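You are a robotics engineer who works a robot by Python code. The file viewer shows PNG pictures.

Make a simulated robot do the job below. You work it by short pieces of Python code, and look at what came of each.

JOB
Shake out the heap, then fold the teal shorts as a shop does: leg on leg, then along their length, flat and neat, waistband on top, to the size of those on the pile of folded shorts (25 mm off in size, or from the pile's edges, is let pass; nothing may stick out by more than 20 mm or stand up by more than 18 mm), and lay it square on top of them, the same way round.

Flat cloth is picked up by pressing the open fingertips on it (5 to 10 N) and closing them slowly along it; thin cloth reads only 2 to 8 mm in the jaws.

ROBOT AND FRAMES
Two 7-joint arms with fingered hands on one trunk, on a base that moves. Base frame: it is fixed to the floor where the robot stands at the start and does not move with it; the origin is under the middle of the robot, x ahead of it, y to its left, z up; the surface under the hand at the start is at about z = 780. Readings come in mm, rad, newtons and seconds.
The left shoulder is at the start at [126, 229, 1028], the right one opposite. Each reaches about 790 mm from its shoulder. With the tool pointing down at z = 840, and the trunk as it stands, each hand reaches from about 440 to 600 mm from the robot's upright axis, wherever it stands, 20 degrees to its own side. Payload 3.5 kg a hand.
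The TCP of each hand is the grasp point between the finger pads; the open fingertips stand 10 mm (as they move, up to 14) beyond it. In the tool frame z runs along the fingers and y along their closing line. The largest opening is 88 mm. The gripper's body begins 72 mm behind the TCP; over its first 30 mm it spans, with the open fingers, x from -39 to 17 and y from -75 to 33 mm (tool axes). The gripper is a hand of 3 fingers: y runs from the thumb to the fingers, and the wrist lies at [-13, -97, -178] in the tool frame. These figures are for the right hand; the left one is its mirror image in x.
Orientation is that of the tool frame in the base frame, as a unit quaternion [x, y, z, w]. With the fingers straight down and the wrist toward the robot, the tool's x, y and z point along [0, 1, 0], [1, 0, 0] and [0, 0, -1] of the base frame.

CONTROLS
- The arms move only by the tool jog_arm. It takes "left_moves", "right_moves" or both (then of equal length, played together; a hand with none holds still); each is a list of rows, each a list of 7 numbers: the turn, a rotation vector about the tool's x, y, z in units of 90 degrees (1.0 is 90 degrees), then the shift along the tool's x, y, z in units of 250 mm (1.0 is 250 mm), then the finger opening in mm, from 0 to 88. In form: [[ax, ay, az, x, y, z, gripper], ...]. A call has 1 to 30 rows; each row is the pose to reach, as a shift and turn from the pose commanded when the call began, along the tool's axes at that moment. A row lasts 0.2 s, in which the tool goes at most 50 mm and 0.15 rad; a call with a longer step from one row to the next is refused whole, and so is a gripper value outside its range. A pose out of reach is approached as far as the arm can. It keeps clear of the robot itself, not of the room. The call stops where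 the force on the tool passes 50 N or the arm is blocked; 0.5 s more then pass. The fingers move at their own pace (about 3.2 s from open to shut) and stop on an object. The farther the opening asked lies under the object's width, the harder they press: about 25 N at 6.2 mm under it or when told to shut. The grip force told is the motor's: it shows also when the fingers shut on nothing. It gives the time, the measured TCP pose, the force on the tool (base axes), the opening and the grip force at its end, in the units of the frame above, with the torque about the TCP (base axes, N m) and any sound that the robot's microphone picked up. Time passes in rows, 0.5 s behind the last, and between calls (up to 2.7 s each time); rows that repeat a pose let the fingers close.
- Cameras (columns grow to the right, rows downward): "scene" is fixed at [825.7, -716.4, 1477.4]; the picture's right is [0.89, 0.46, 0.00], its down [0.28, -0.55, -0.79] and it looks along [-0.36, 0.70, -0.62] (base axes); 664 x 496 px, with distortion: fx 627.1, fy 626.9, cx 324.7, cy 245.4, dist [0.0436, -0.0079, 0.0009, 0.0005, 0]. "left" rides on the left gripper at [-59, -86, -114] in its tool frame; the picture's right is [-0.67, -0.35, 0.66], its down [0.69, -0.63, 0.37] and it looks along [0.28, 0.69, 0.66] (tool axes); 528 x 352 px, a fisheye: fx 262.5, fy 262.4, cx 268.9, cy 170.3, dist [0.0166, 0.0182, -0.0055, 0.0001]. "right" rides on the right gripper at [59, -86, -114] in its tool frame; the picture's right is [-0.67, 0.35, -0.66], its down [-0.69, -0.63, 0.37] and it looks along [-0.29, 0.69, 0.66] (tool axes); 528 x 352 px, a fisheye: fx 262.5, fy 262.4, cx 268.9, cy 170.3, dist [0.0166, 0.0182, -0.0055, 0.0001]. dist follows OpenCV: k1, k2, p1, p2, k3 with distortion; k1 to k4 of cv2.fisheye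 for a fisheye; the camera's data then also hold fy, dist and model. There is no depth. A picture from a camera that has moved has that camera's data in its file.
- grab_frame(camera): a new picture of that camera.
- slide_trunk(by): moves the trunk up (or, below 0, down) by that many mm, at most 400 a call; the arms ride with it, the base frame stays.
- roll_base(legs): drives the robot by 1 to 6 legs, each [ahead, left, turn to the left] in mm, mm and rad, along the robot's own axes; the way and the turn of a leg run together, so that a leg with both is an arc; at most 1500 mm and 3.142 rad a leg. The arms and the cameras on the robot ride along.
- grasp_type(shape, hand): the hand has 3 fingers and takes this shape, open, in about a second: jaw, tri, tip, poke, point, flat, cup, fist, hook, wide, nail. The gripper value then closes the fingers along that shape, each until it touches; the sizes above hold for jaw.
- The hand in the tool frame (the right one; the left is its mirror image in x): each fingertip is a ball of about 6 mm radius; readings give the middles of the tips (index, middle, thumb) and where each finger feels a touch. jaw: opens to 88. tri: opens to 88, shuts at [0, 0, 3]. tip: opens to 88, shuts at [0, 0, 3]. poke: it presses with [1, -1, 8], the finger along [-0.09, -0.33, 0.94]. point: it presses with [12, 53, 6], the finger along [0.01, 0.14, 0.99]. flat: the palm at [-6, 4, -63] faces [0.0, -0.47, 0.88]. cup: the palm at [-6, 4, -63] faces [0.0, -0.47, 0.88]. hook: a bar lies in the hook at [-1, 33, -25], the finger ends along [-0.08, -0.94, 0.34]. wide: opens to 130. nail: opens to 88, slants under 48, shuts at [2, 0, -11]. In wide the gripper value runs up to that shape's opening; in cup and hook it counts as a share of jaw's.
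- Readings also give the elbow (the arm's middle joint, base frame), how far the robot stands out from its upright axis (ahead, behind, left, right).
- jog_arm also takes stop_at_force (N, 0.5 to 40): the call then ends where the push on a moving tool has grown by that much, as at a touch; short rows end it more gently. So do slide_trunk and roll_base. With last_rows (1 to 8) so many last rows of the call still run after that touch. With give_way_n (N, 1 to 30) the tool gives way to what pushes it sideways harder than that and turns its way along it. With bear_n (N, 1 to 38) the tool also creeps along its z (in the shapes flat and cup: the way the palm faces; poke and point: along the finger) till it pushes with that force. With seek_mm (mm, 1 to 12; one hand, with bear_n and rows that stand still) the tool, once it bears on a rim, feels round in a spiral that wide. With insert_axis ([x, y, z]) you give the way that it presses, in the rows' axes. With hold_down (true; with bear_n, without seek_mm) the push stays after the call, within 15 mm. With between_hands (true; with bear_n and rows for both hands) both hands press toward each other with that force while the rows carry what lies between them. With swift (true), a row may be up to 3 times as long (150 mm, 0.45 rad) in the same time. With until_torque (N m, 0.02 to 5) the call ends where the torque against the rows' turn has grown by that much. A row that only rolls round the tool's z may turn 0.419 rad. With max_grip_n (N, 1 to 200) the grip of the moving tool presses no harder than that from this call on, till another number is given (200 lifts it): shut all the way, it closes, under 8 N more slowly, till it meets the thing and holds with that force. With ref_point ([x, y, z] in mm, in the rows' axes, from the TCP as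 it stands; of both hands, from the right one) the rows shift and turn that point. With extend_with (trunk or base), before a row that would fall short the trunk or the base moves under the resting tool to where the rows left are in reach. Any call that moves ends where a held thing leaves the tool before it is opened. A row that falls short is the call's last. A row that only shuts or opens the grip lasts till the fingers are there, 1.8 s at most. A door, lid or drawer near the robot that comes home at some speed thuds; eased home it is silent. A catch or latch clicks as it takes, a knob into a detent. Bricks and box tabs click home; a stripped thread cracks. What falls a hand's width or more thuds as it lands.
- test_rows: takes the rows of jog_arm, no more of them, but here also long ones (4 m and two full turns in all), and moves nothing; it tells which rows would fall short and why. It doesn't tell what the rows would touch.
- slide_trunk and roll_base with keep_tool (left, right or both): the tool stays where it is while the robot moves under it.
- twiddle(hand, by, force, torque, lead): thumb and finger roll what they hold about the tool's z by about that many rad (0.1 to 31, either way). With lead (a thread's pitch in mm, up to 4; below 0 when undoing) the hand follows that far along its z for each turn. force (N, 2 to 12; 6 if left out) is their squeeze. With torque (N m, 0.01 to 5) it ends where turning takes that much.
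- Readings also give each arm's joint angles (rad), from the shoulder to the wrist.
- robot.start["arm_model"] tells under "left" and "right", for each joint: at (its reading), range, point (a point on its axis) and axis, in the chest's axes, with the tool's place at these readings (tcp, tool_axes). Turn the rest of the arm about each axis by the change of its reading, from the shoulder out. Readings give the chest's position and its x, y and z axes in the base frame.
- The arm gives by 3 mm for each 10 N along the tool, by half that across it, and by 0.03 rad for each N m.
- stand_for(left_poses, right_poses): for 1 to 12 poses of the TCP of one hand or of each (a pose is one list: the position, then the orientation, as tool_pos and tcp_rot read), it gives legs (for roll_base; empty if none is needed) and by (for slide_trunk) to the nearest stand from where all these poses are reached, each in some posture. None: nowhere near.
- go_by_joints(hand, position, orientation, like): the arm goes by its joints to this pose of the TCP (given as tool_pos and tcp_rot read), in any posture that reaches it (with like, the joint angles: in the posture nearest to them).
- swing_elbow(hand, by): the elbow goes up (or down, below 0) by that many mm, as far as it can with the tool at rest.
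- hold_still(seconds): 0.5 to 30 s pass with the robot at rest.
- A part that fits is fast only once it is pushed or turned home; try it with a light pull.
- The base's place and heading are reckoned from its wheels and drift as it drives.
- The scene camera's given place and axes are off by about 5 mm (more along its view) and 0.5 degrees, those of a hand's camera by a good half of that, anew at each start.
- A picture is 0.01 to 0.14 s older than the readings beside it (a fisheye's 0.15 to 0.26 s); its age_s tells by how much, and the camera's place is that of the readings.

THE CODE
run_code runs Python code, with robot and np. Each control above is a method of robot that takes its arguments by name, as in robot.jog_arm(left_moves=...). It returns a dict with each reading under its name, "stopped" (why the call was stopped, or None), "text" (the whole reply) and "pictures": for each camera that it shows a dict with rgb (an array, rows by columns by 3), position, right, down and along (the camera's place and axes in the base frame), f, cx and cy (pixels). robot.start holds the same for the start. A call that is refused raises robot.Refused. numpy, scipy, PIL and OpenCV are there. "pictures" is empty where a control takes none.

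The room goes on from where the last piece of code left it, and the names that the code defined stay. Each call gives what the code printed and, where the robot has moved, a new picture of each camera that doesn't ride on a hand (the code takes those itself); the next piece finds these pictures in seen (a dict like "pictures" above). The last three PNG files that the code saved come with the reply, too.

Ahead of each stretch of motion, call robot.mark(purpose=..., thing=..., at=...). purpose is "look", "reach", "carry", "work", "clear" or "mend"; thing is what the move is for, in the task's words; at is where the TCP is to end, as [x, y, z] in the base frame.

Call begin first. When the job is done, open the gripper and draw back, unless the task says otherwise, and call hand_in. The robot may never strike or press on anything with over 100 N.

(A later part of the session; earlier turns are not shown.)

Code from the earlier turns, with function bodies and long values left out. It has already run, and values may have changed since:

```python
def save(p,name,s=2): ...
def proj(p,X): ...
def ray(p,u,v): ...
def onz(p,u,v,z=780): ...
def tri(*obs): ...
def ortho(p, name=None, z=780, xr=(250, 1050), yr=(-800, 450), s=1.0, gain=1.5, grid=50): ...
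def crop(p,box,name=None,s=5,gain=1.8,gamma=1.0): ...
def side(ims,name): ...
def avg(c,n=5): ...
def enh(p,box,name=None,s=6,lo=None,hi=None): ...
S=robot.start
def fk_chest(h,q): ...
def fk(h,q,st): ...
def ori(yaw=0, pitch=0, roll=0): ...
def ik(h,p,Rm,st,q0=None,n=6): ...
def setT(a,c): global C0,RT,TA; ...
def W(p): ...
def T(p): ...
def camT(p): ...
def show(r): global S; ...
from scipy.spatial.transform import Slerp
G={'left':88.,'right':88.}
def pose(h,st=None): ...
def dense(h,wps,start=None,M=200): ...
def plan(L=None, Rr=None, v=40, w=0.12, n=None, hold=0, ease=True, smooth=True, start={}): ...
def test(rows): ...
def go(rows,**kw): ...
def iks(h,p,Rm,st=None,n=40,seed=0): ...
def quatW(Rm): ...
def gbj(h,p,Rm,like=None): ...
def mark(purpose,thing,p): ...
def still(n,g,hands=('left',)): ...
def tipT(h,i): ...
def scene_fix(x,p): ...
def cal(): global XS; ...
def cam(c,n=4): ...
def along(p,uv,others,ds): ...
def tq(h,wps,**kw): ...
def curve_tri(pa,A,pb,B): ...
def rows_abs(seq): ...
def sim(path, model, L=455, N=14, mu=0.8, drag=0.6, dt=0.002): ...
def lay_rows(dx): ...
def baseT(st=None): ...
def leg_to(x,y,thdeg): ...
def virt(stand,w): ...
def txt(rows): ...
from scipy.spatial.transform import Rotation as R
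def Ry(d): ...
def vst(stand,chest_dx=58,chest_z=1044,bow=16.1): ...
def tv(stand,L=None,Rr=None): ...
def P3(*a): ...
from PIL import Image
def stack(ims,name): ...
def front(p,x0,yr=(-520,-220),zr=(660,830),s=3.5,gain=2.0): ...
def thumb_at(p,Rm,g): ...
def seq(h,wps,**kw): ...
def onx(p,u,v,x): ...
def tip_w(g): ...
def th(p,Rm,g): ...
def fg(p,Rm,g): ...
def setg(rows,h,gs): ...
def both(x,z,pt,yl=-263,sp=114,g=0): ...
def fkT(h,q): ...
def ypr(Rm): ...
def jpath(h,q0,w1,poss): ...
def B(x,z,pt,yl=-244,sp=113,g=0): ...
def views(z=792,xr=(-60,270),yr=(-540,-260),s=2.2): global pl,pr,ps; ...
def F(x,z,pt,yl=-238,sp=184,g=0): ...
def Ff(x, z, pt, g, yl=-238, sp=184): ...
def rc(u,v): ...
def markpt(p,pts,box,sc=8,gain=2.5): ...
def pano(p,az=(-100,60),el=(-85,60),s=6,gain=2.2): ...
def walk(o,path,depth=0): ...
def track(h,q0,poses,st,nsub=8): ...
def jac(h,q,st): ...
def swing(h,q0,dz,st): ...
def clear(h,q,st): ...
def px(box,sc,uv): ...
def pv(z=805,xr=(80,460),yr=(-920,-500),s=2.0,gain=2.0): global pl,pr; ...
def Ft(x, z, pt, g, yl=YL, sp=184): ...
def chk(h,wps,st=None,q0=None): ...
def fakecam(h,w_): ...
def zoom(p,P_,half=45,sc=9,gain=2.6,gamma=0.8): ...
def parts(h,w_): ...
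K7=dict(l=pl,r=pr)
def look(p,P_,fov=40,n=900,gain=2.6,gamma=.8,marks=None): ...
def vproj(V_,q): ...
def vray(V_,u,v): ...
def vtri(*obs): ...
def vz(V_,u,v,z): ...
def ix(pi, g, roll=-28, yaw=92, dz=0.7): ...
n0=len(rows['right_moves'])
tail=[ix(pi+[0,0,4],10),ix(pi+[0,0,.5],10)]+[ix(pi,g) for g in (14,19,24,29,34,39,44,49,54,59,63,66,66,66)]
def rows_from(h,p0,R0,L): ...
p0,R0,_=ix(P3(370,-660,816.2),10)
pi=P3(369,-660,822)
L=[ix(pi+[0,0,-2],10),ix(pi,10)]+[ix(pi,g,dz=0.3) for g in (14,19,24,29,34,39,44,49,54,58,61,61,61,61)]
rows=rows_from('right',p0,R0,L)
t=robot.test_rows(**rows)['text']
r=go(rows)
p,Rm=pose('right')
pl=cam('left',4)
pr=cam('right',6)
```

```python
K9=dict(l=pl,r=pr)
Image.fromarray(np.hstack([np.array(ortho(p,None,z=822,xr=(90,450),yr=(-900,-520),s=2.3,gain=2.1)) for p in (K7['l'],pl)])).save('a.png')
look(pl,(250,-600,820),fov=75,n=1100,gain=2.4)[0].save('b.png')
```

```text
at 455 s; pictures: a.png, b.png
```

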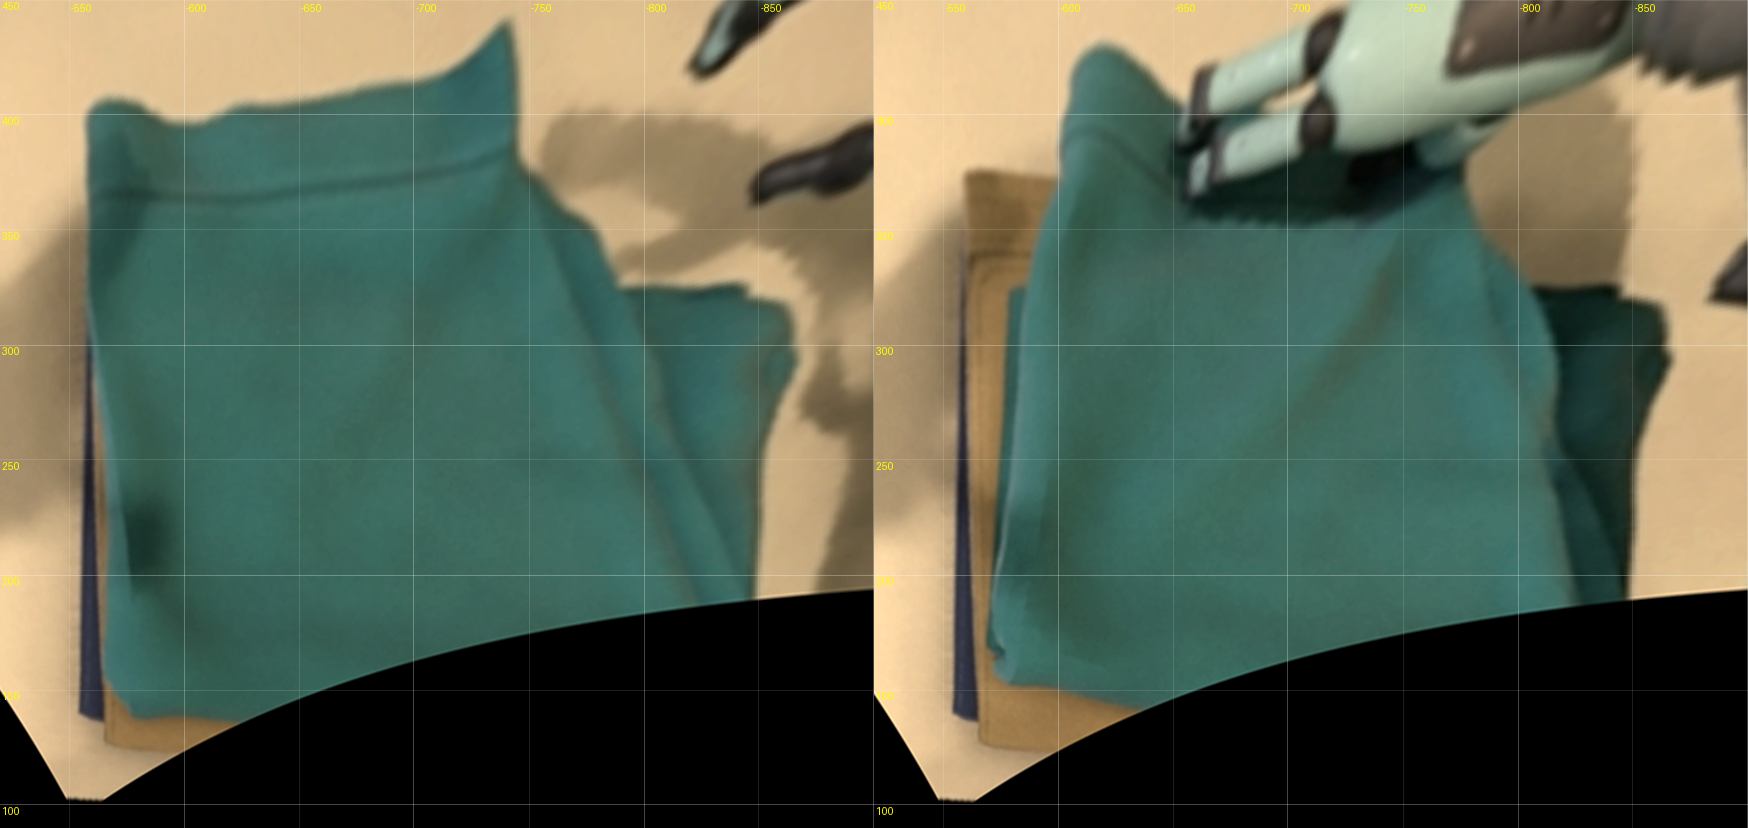

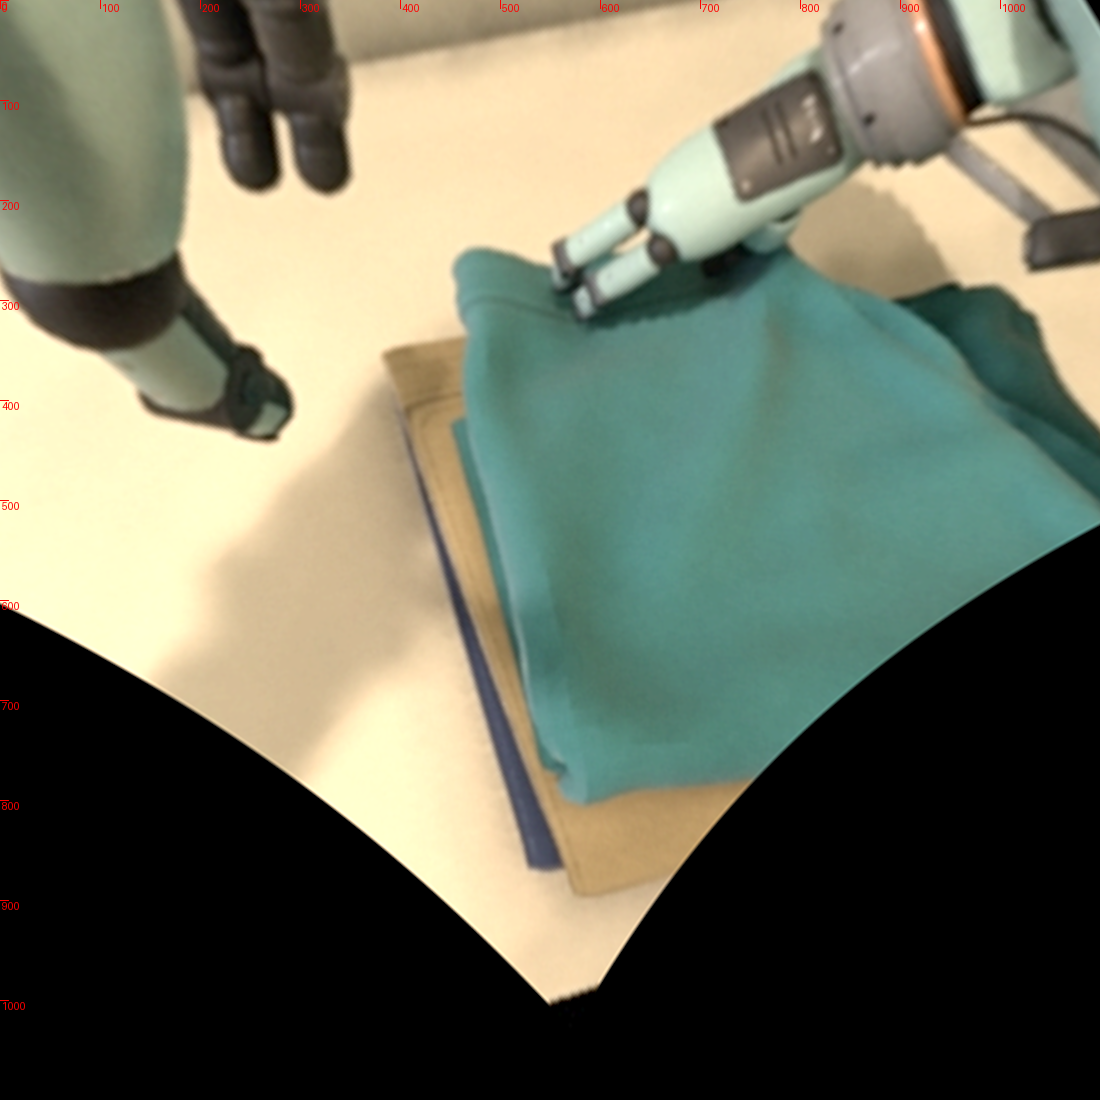

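```python
pR,RR_=pose('right')
Rl=ori(-30,28,0); t0=P3(378,-628,825)
Lw=[(P3(262,-548,975),ori(-23,14,0),38),(P3(310,-570,935),ori(-26,21,0),34),th(t0+[-8,6,50],ori(-29,27,0),30),th(t0,Rl,30)]
Rw=[(pR+[0,0,26],RR_,58),(P3(384,-735,892),ori(93,3,-33),46),(P3(402,-800,880),ori(95,3,-40),34),(P3(411,-812,846),ori(95,3,-42),30)]
chk('left',Lw+[th(t0+[-22,48,-4],Rl,30)]); chk('right',Rw); print(parts('left',Lw[-1]),parts('right',Rw[-1]))
rows=plan(L=Lw,Rr=Rw,v=18,w=0.11)
t=robot.test_rows(**rows)['text'].split('\n')[0]; print(len(rows['right_moves']),t)
assert 'short' not in t
mark('mend','teal shorts: waistband dragged aside',t0+[-7,40,8])
r=go(rows)
def both_views(Cr=(372,-745,825),fr=50):
    global pl,pr
    pl=cam('left',4); pr=cam('right',8)
    Image.fromarray(np.clip(np.hstack([pl['rgb'],pr['rgb']])*2.0,0,255).astype('uint8')).resize((1848,616),Image.BICUBIC).save('b.png')
    I,V_=look(pr,Cr,fov=fr,gain=3.0,gamma=.7); I.save('a.png')
    ortho(pl,'c.png',z=822,xr=(90,450),yr=(-900,-520),s=2.3,gain=2.1)
    return V_
V6=both_views()
p,Rm=pose('left'); print([(p+Rm@np.array(v)).round(1).tolist() for v in r['left_fingertips']])
```

```text
left j4 [1.78, 1.63, 1.14, 1.03, 1.29] table [62.0, 45.0, 68.0, 55.0, 25.0]  err 0 q [ 1.18  0.27 -0.51  1.29  0.63 -0.95  0.57]
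right j4 [1.04, 1.03, 0.89, 0.78] table [65.0, 82.0, 87.0, 82.0] ('wall', [135.0, 116.0, 66.0, 53.0]) err 0 q [ 1.28  0.51  0.24  0.78  1.58 -1.69 -1.53]
{'cam': [251.0, -623.0, 898.0], 'wrist': [253.0, -541.0, 949.0], 'thumb': [378.0, -628.0, 825.0], 'fing': [411.0, -645.0, 845.0]} {'cam': [302.0, -914.0, 888.0], 'wrist': [315.0, -927.0, 983.0], 'thumb': [416.0, -832.0, 843.0], 'fing': [412.0, -791.0, 846.0]}
16 every row is in reach
t 456.6 stopped stopped in row 4 (right hand): the held thing left the tool; the commanded pose is now the measured one base [81.6, -330.4, -0.211] trunk [-129.0, 325.0] chest [-287. -558. 1043.] [ 0.94 -0.2  -0.28]
left [ 280.3 -555.4  960.6] F [0.2, -1.0, 1.6] open 34.6 grip 0.1 q [ 1.28  0.28 -0.33  1.76  1.03 -1.96  1.05] elb [  36. -319.  901.]
right [ 375.9 -706.1  870.1] F [3.3, -0.6, 2.9] open 52.2 grip 0.0 q [ 1.28  0.4   0.06  1.08  1.56 -1.83 -0.93] elb [  40. -839.  915.]
[[300.4, -569.0, 964.7], [305.6, -557.2, 964.7], [258.8, -545.6, 950.3]]
at 457 s; pictures: scene, b.png, a.png, c.png
```

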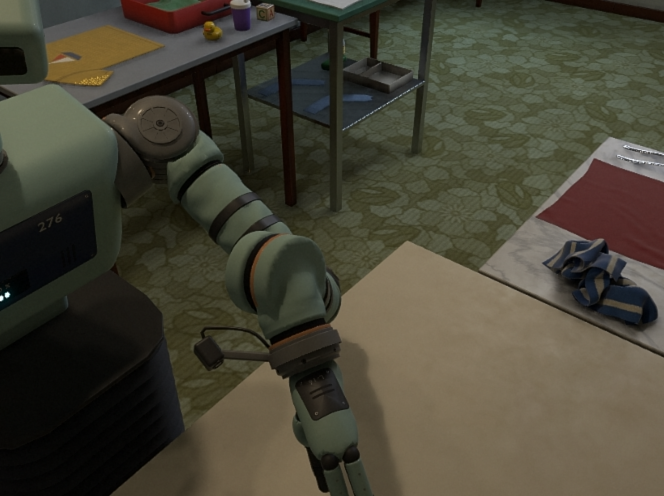

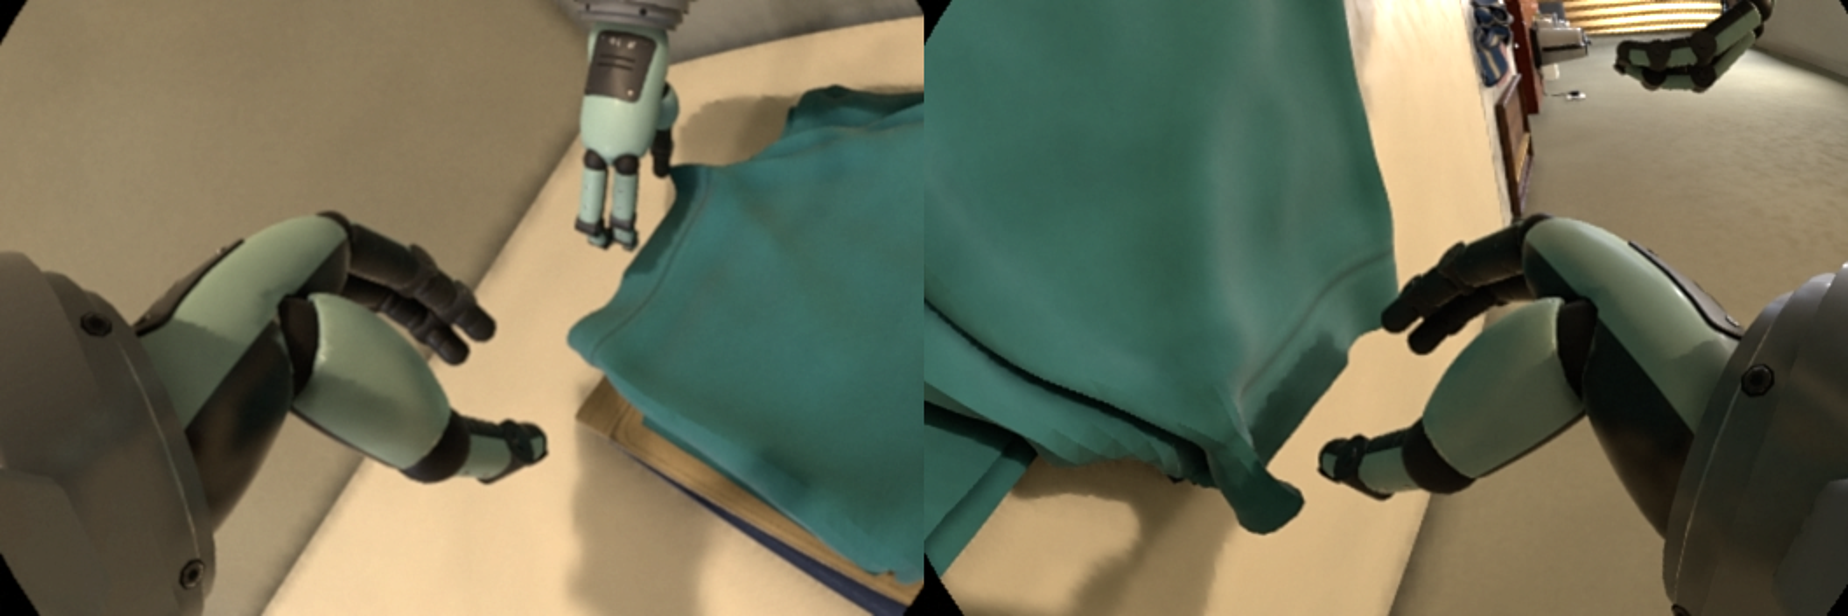

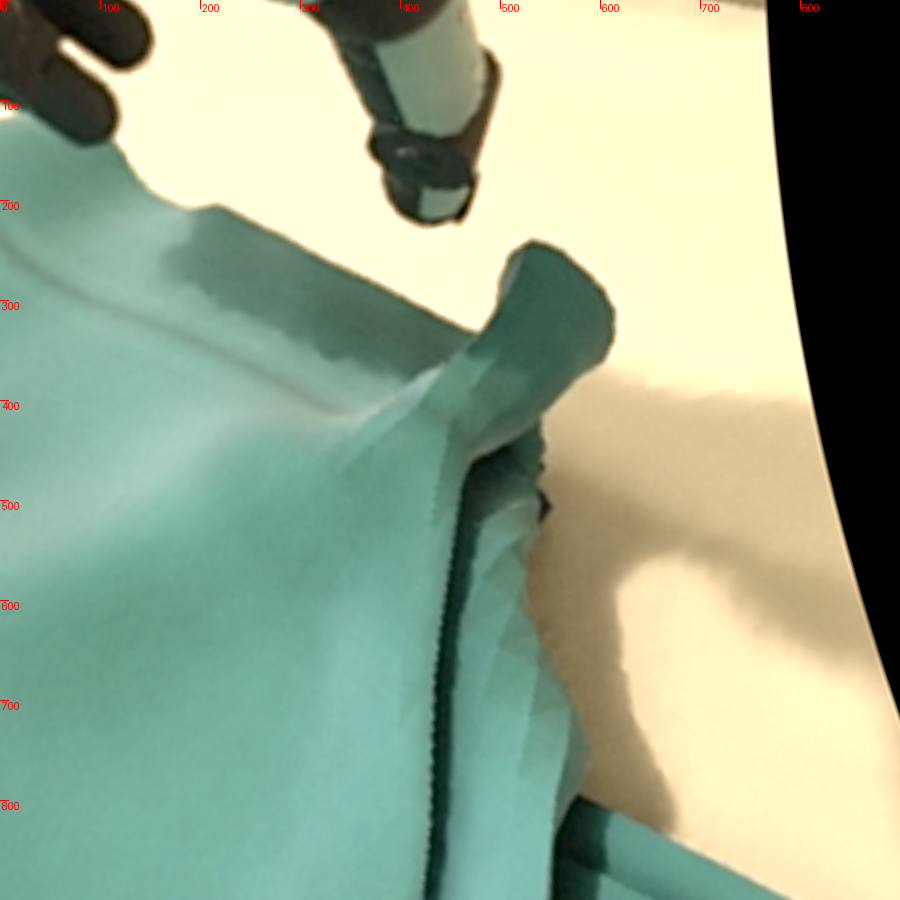

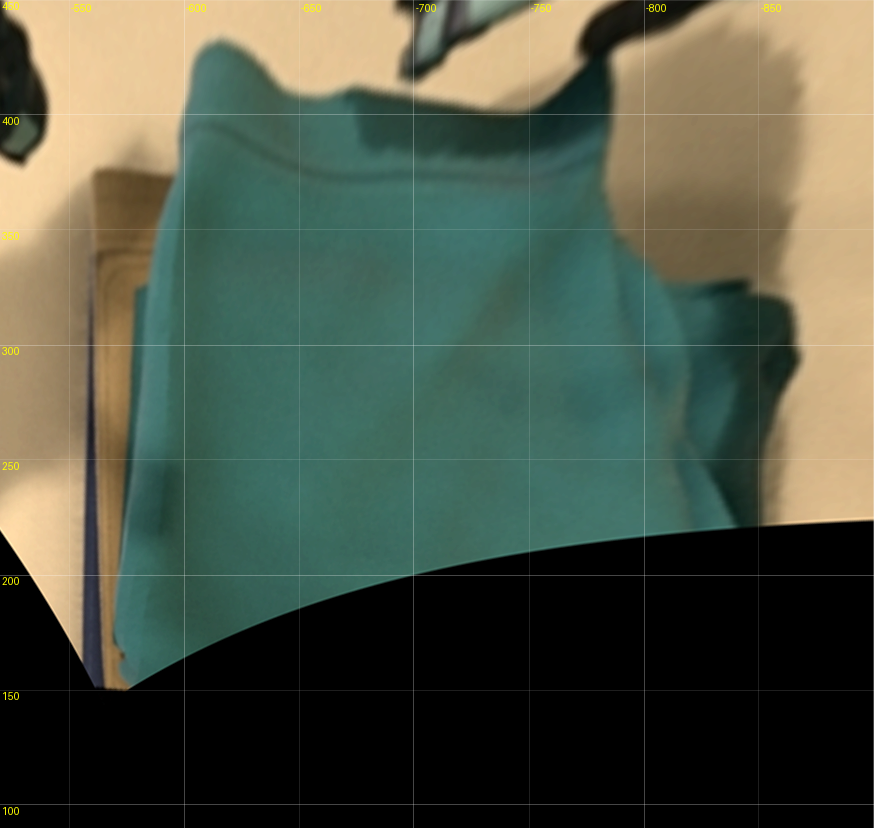

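```python
G['left']=35; G['right']=52
t0=P3(378,-626,825)
Lw=[(P3(325,-578,920),ori(-27,23,0),33),th(t0+[-8,6,48],ori(-29,27,0),30),th(t0,Rl,30)]
Rw=[(P3(386,-742,892),ori(93,3,-34),46),(P3(402,-802,882),ori(95,3,-40),34),(P3(411,-814,846),ori(95,3,-42),30)]
rows=plan(L=Lw,Rr=Rw,v=18,w=0.11)
t=robot.test_rows(**rows)['text'].split('\n')[0]; print(len(rows['right_moves']),t)
assert 'short' not in t
r=go(rows)
V6=both_views(Cr=(372,-765,825))
p,Rm=pose('left'); print([(p+Rm@np.array(v)).round(1).tolist() for v in r['left_fingertips']])
```

```text
14 every row is in reach
t 459.9 stopped None base [81.6, -330.3, -0.211] trunk [-129.0, 325.0] chest [-287. -558. 1043.] [ 0.94 -0.2  -0.28]
left [ 393.7 -634.8  838.4] F [-0.6, -1.2, 2.5] open 31.0 grip 0.1 q [ 1.33  0.2  -0.59  1.07  0.59 -0.85  0.61] elb [  36. -351.  904.]
right [ 410.6 -814.4  846.1] F [3.7, -1.4, 3.6] open 31.7 grip 0.0 q [ 1.26  0.52  0.22  0.83  1.6  -1.71 -1.49] elb [  34. -879.  924.]
[[408.6, -649.3, 846.1], [415.9, -636.9, 846.9], [377.9, -624.9, 825.3]]
at 460 s; pictures: scene, b.png, a.png, c.png
```

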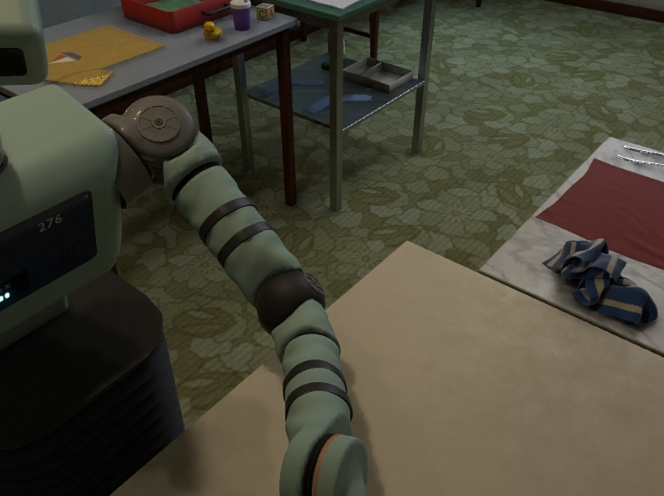

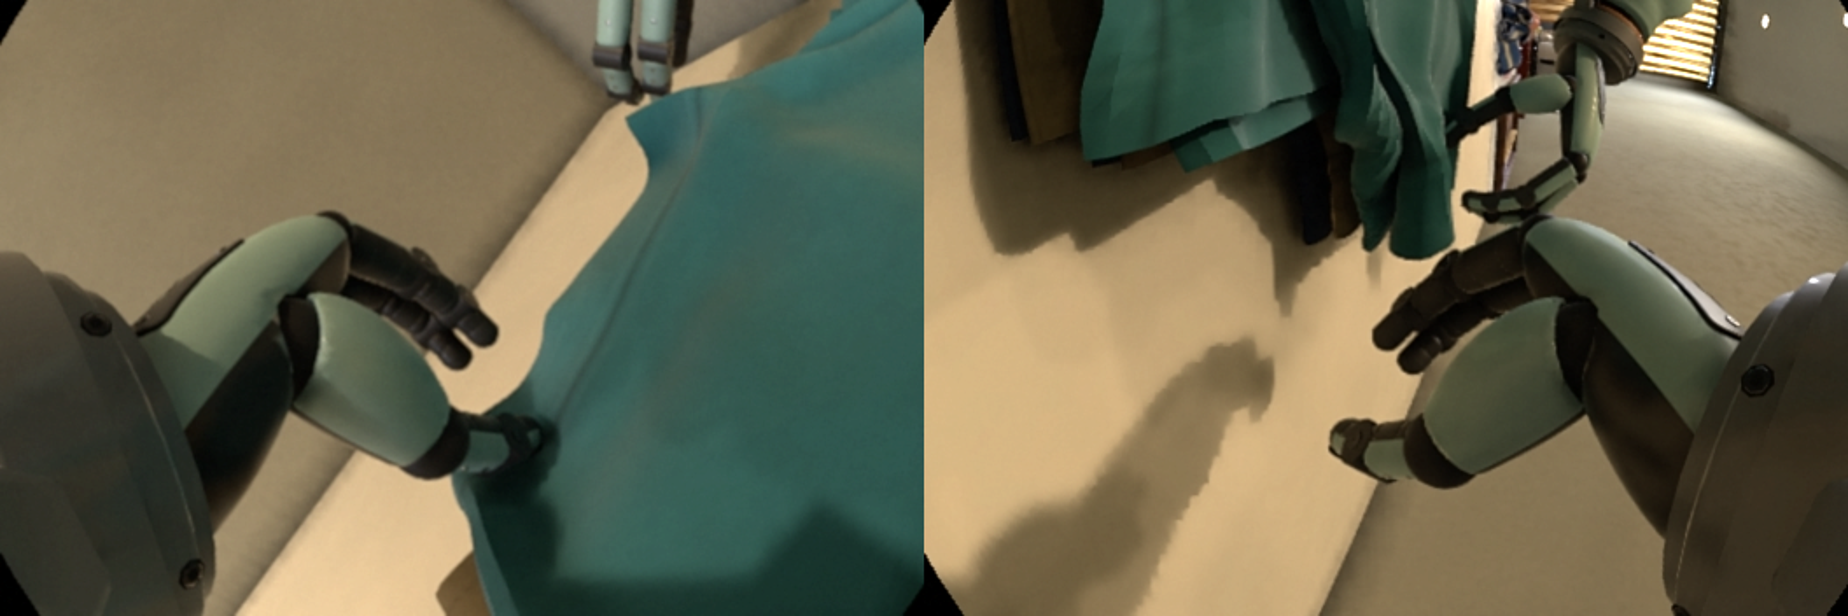

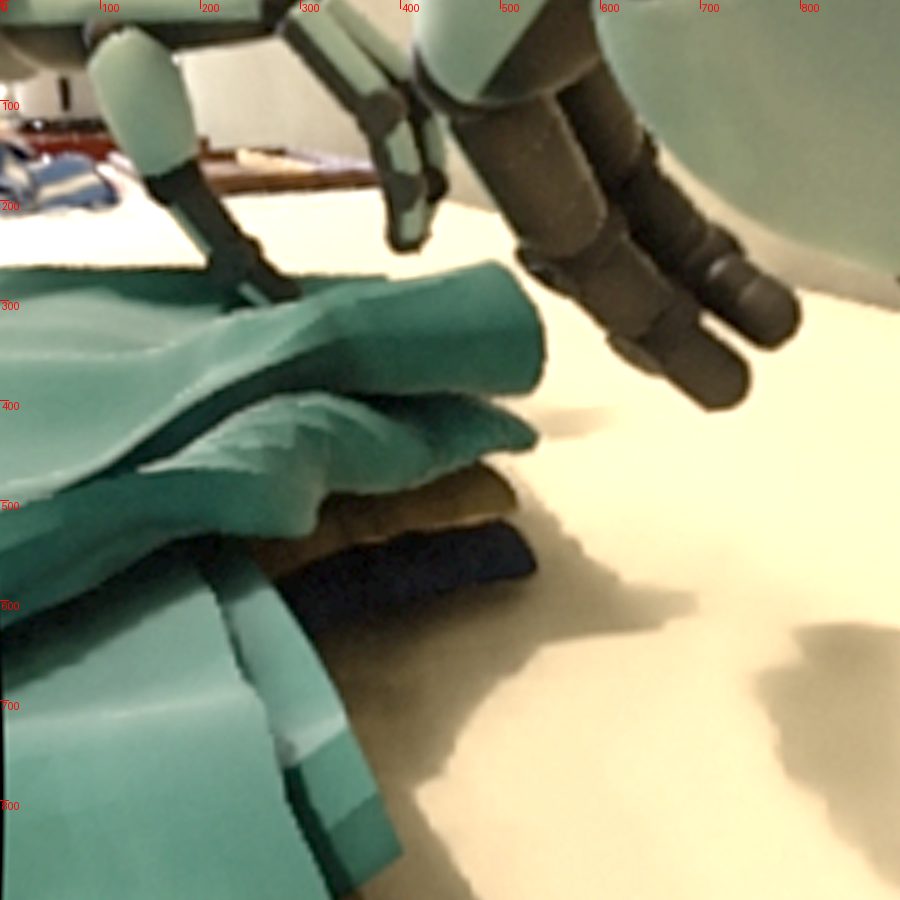

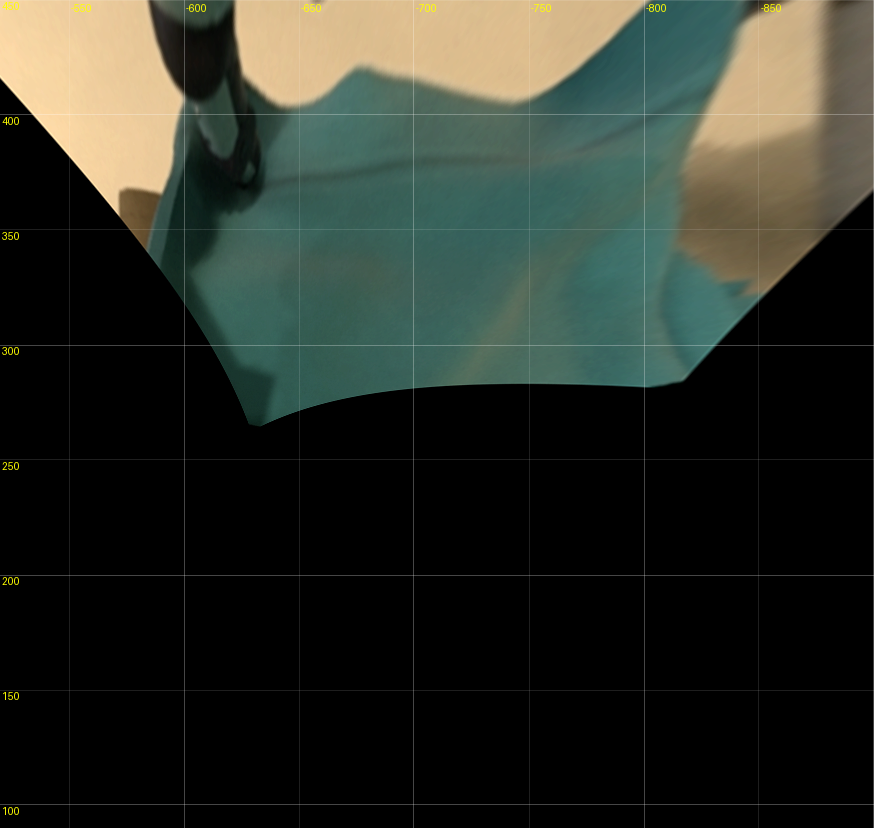

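```python
pL,RL_=pose('left')
d=np.array([-14,43,0.]); u=np.cumsum([.4,.8,1,1,1,1,1,1,.8,.4]); u/=u[-1]
L=[(pL+[0,0,-1.5],RL_,30)]*4+[(pL+[0,0,-1.5]+d*a,RL_,30) for a in u]+[(pL+[0,0,-1.5]+d,RL_,30)]
rows=rows_abs({'left':L})
t=robot.test_rows(**rows)['text'].split('\n')[0]; print(t)
assert 'short' not in t
r=go(rows,bear_n=6)
V7=both_views(Cr=(372,-740,825))
p,Rm=pose('left'); print([(p+Rm@np.array(v)).round(1).tolist() for v in r['left_fingertips']])
print(r['text'][:400])
```

```text
every row is in reach
t 463.5 stopped None base [81.6, -330.4, -0.211] trunk [-129.0, 325.0] chest [-289. -559. 1043.] [ 0.94 -0.2  -0.28]
left [ 382.6 -597.3  833.8] F [0.7, -8.8, 13.3] open 32.4 grip 0.1 q [ 1.24  0.29 -0.57  1.23  0.64 -0.89  0.6 ] elb [  28. -315.  886.]
right [ 410.6 -814.6  846.3] F [3.5, -3.2, 3.5] open 31.7 grip 0.0 q [ 1.26  0.52  0.22  0.82  1.6  -1.7  -1.5 ] elb [  35. -879.  926.]
[[397.4, -611.8, 841.6], [404.8, -599.4, 842.4], [369.2, -589.6, 823.1]]
time: 463.5
left_tool_pos: [783.9, -523.2, 833.8]
left_tcp_rot: [0.887, 0.392, 0.097, 0.224]
left_ft_force: [0.7, -8.8, 13.3]
left_ft_torque: [0.23, 0.2, 0.06]
left_opening: 32.4
left_gripper_force: 0.1
left_shape: wide
left_fingertips: [[-5.1, 21.4, 2.7], [9.3, 21.9, 2.0], [-0.1, -18.7, 2.1]]
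left_joint angles: [1.237, 0.291, -0.569, 1.23, 0.644, -0.887, 0.597]
left_elbow: [496.0, -173.0, 886.0]
at 464 s; pictures: scene, b.png, a.png, c.png
```

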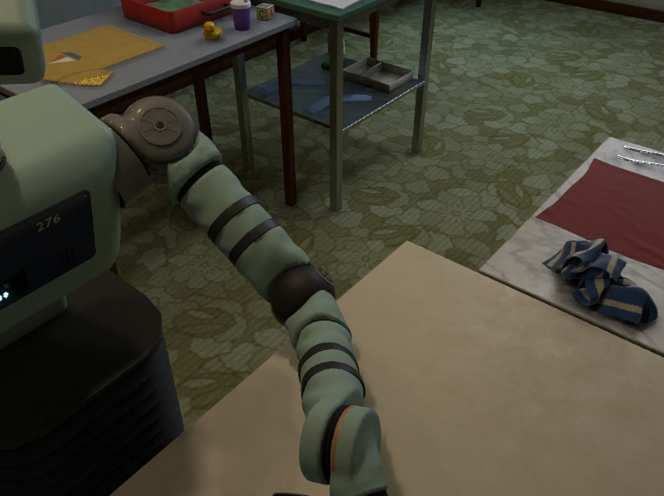

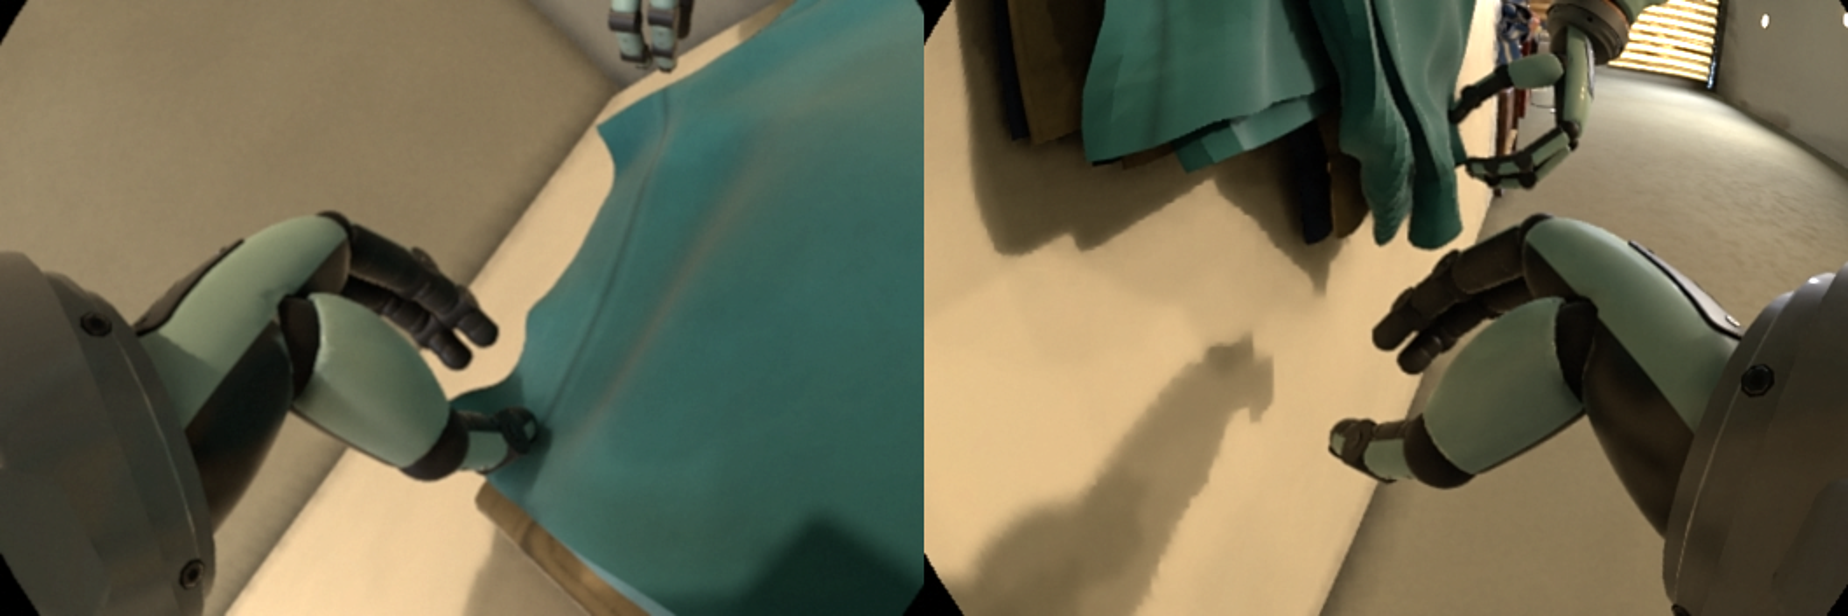

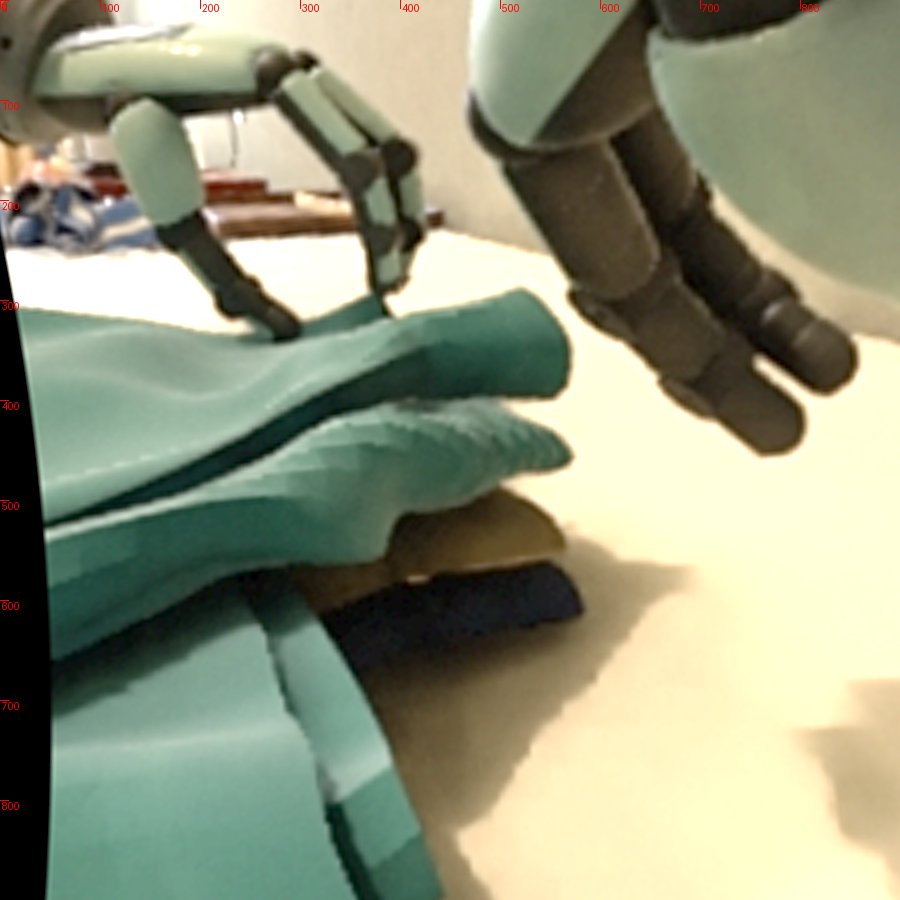

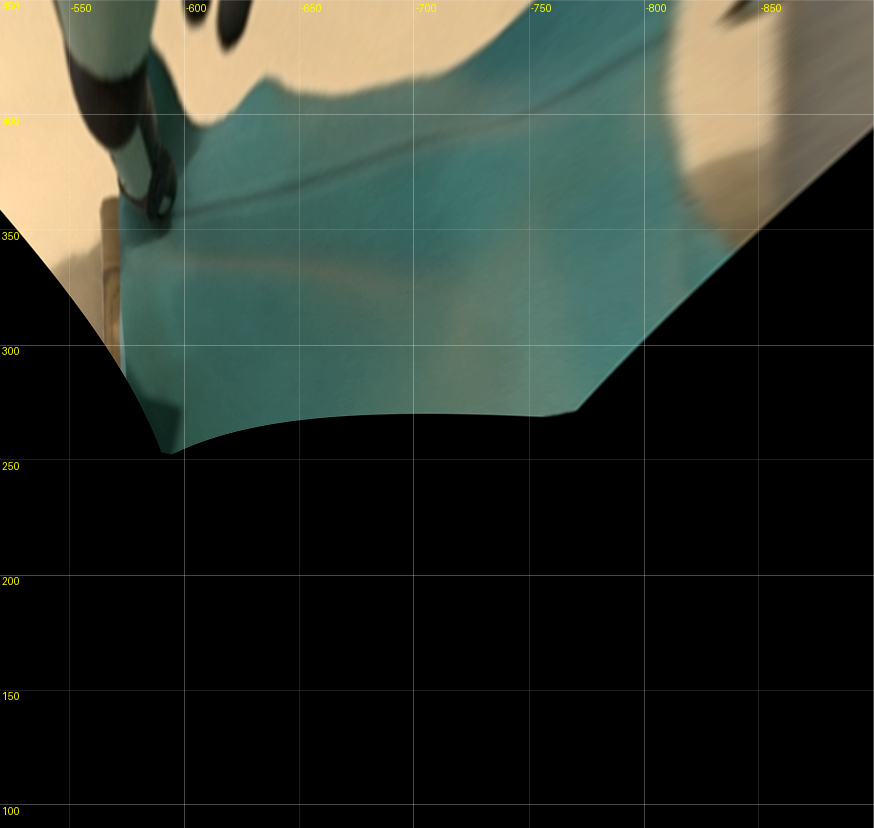

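```python
import re
def cmd_off(h):
    t=robot.test_rows(**{h+'_moves':[[0,0,0,0,0,0,G[h]]]})['text']
    tips=np.array(eval(re.search(r'(\[\[.*\]\])',t).group(1)))
    p,Rm=pose(h); meas=np.array([p+Rm@np.array(v) for v in S[h+'_fingertips']])
    return (np.array([T(q) for q in tips])-meas).mean(0)
off=cmd_off('left'); print('cmd-meas',off.round(1))
pL,RL_=pose('left'); p0=pL+off
L=[(pL+[-2,5,-2.2],RL_,30),(pL+[-3,8,-1.6],RL_,30),(pL+[-4,11,-1.4],RL_,30),(pL+[-4,11,0.5],RL_,30),(pL+[-4,11,9],RL_,30),(pL+[-5,11,26],RL_,30),(pL+[-10,12,48],RL_,30)]
pe=P3(190,-535,990); Re=ori(-24,10,0); Sl=Slerp([0,1],R.from_matrix([RL_,Re])); ps_=L[-1][0]
ww=np.array([.6,.9,1,1,1,1,.85,.6,.3]); u=np.cumsum(ww)/ww.sum()
for a in u:
    p=ps_+(pe-ps_)*a**1.15; p[2]=ps_[2]+(pe[2]-ps_[2])*(1-(1-a)**1.8); L.append((p,Sl(a).as_matrix(),30))
chk('left',[L[3],L[6],L[9],L[12],L[-1]])
rows=rows_from('left',p0,RL_,L)
t=robot.test_rows(**rows)['text'].split('\n')[0]; print(t)
assert 'short' not in t
r=go(rows)
V8=both_views(Cr=(372,-735,825)); K10=dict(l=pl,r=pr)
```

```text
cmd-meas [ 0.3  3.6 -7.3]
left j4 [1.25, 1.34, 1.6, 1.87, 2.02] table [37.0, 52.0, 66.0, 83.0, 100.0]  err 0 q [ 1.38  0.49 -0.45  2.02  1.57 -2.35  1.6 ]
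every row is in reach
t 467.3 stopped None base [81.6, -330.3, -0.211] trunk [-129.0, 325.0] chest [-287. -558. 1043.] [ 0.94 -0.2  -0.28]
left [ 190.7 -536.9  990.3] F [0.2, 0.1, 1.8] open 30.6 grip 0.0 q [ 1.4   0.49 -0.46  2.03  1.6  -2.39  1.65] elb [  53. -271.  951.]
right [ 411.2 -814.2  845.8] F [4.6, -0.8, 2.9] open 31.7 grip 0.1 q [ 1.26  0.52  0.22  0.83  1.6  -1.7  -1.49] elb [  34. -879.  925.]
at 467 s; pictures: scene, b.png, a.png, c.png
```

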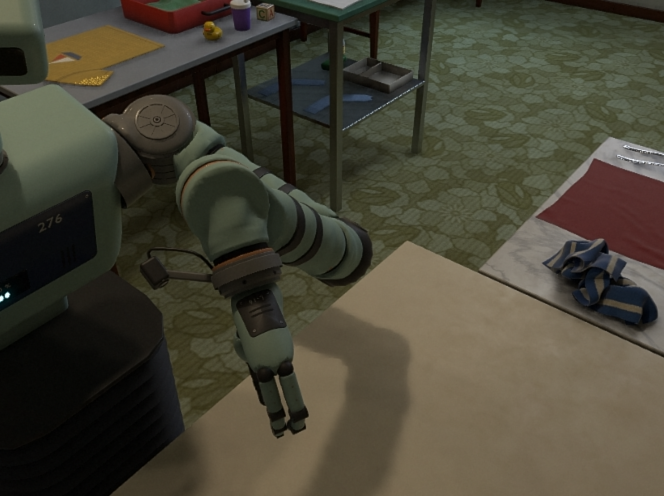

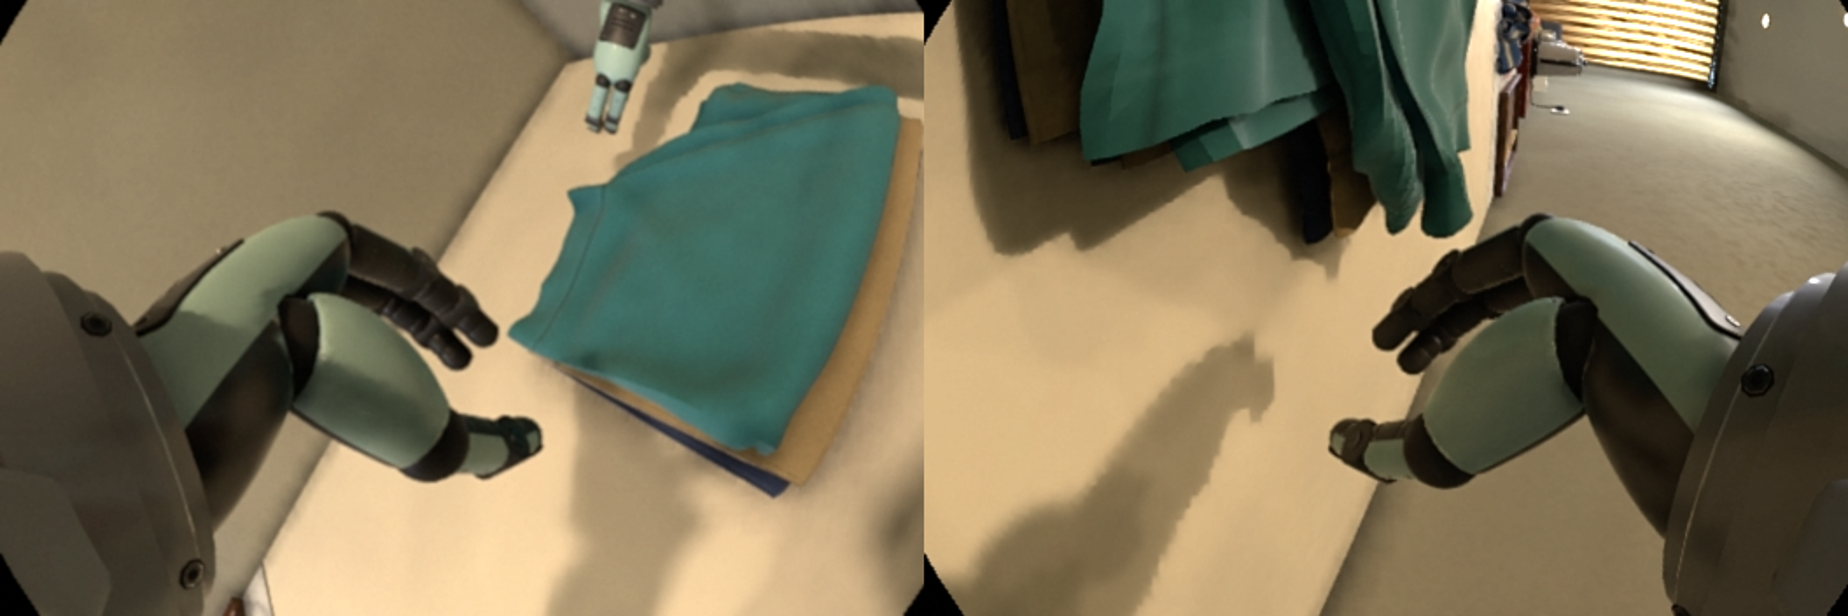

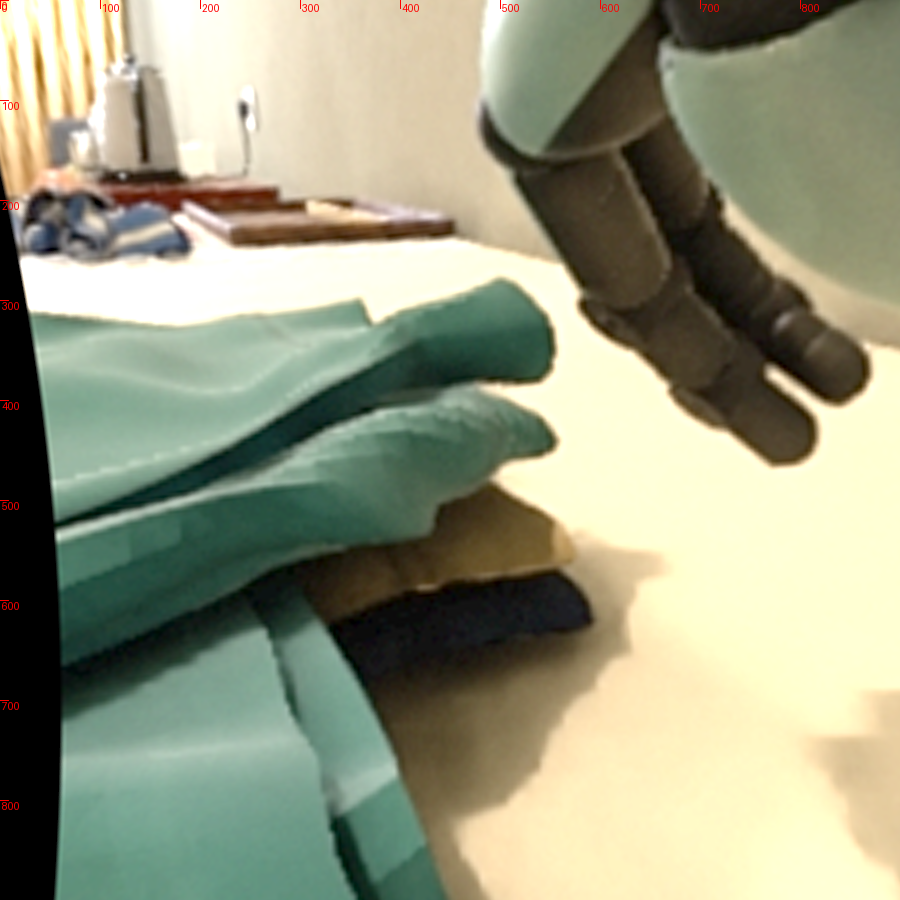

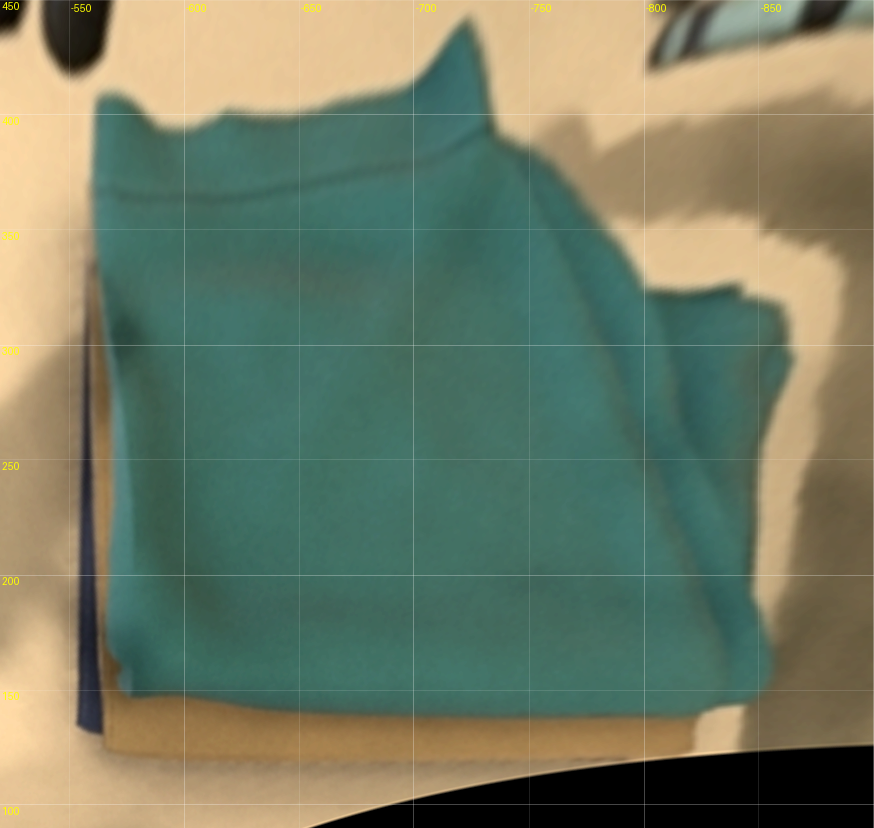

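```python
def oray(p,x,y,z): 
    o=np.array(p['position']); d=np.array([x,y,z])-o; return o,d/np.linalg.norm(d)
def rtri(*rs):
    A=np.zeros((3,3)); b=np.zeros(3)
    for o,d in rs: M=np.eye(3)-np.outer(d,d); A+=M; b+=M@o
    x=np.linalg.solve(A,b); return x.round(1),np.round([np.linalg.norm(np.cross(x-o,d)) for o,d in rs],1)
print('upper tip',rtri(oray(pl,441,-723,822),vray(V8,500,280)))
print('left loop tip',rtri(oray(pl,408,-567,822),vray(V8,360,300)))
for yaw,pt,roll,p in ((95,3,-58,(462,-812,818)),(100,0,-60,(458,-805,818)),(95,6,-55,(458,-808,818))):
    w_=(P3(*p),ori(yaw,pt,roll),30)
    print(parts('right',w_)); q=chk('right',[w_]); print(seq('right',[w_])[:160], np.round(proj(fakecam('right',w_),np.array([[372,-710,815.],[330,-700,815]]))).tolist())
    pts=np.array([T(x) for x in fk('right',q,S)[2]]); print('elbow',pts[3].round(),'p5',pts[4].round(),'wrist',pts[5].round(),'p7',pts[6].round())
```

```text
upper tip (array([ 396.9, -702.2,  854.5]), array([0.7, 0.7]))
left loop tip (array([ 399.8, -566.6,  828.9]), array([0.3, 0.3]))
{'cam': [346.0, -914.0, 826.0], 'wrist': [332.0, -930.0, 921.0], 'thumb': [467.0, -832.0, 816.0], 'fing': [463.0, -791.0, 819.0]}
right j4 [0.2] table [88.0] ('wall', [50.0]) err 0 q [ 1.46  0.51  0.34  0.2   1.56 -1.3  -2.3 ]
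every row is in reach [[327.0, 40.0], [345.0, -11.0]]
elbow [  59. -862.  979.] p5 [ 144. -884.  941.] wrist [ 332. -930.  920.] p7 [ 365. -891.  898.]
{'cam': [347.0, -912.0, 824.0], 'wrist': [329.0, -926.0, 918.0], 'thumb': [464.0, -825.0, 816.0], 'fing': [458.0, -784.0, 818.0]}
right j4 [0.39] table [86.0] ('wall', [54.0]) err 0 q [ 1.38  0.48  0.34  0.39  1.57 -1.35 -2.25]
every row is in reach [[330.0, 53.0], [351.0, 3.0]]
elbow [  51. -861.  951.] p5 [ 140. -883.  921.] wrist [ 329. -926.  918.] p7 [ 361. -887.  896.]
{'cam': [348.0, -915.0, 830.0], 'wrist': [339.0, -934.0, 924.0], 'thumb': [464.0, -828.0, 815.0], 'fing': [458.0, -787.0, 819.0]}
right j4 [-0.04] table [94.0] ('wall', [52.0]) err 12 q [ 1.58  0.55  0.36 -0.04  1.56 -1.33 -2.37]
right hand would fall short: row 1 (row 1: the arm is stretched; short by 8.0 mm and 0.035 rad; the last pose is in reach with the trunk moved by -100.0 mm; wit [[315.0, 48.0], [330.0, -4.0]]
elbow [  65. -863. 1018.] p5 [ 146. -883.  969.] wrist [ 329. -928.  926.] p7 [ 359. -888.  902.]
at 467 s; pictures: scene
```

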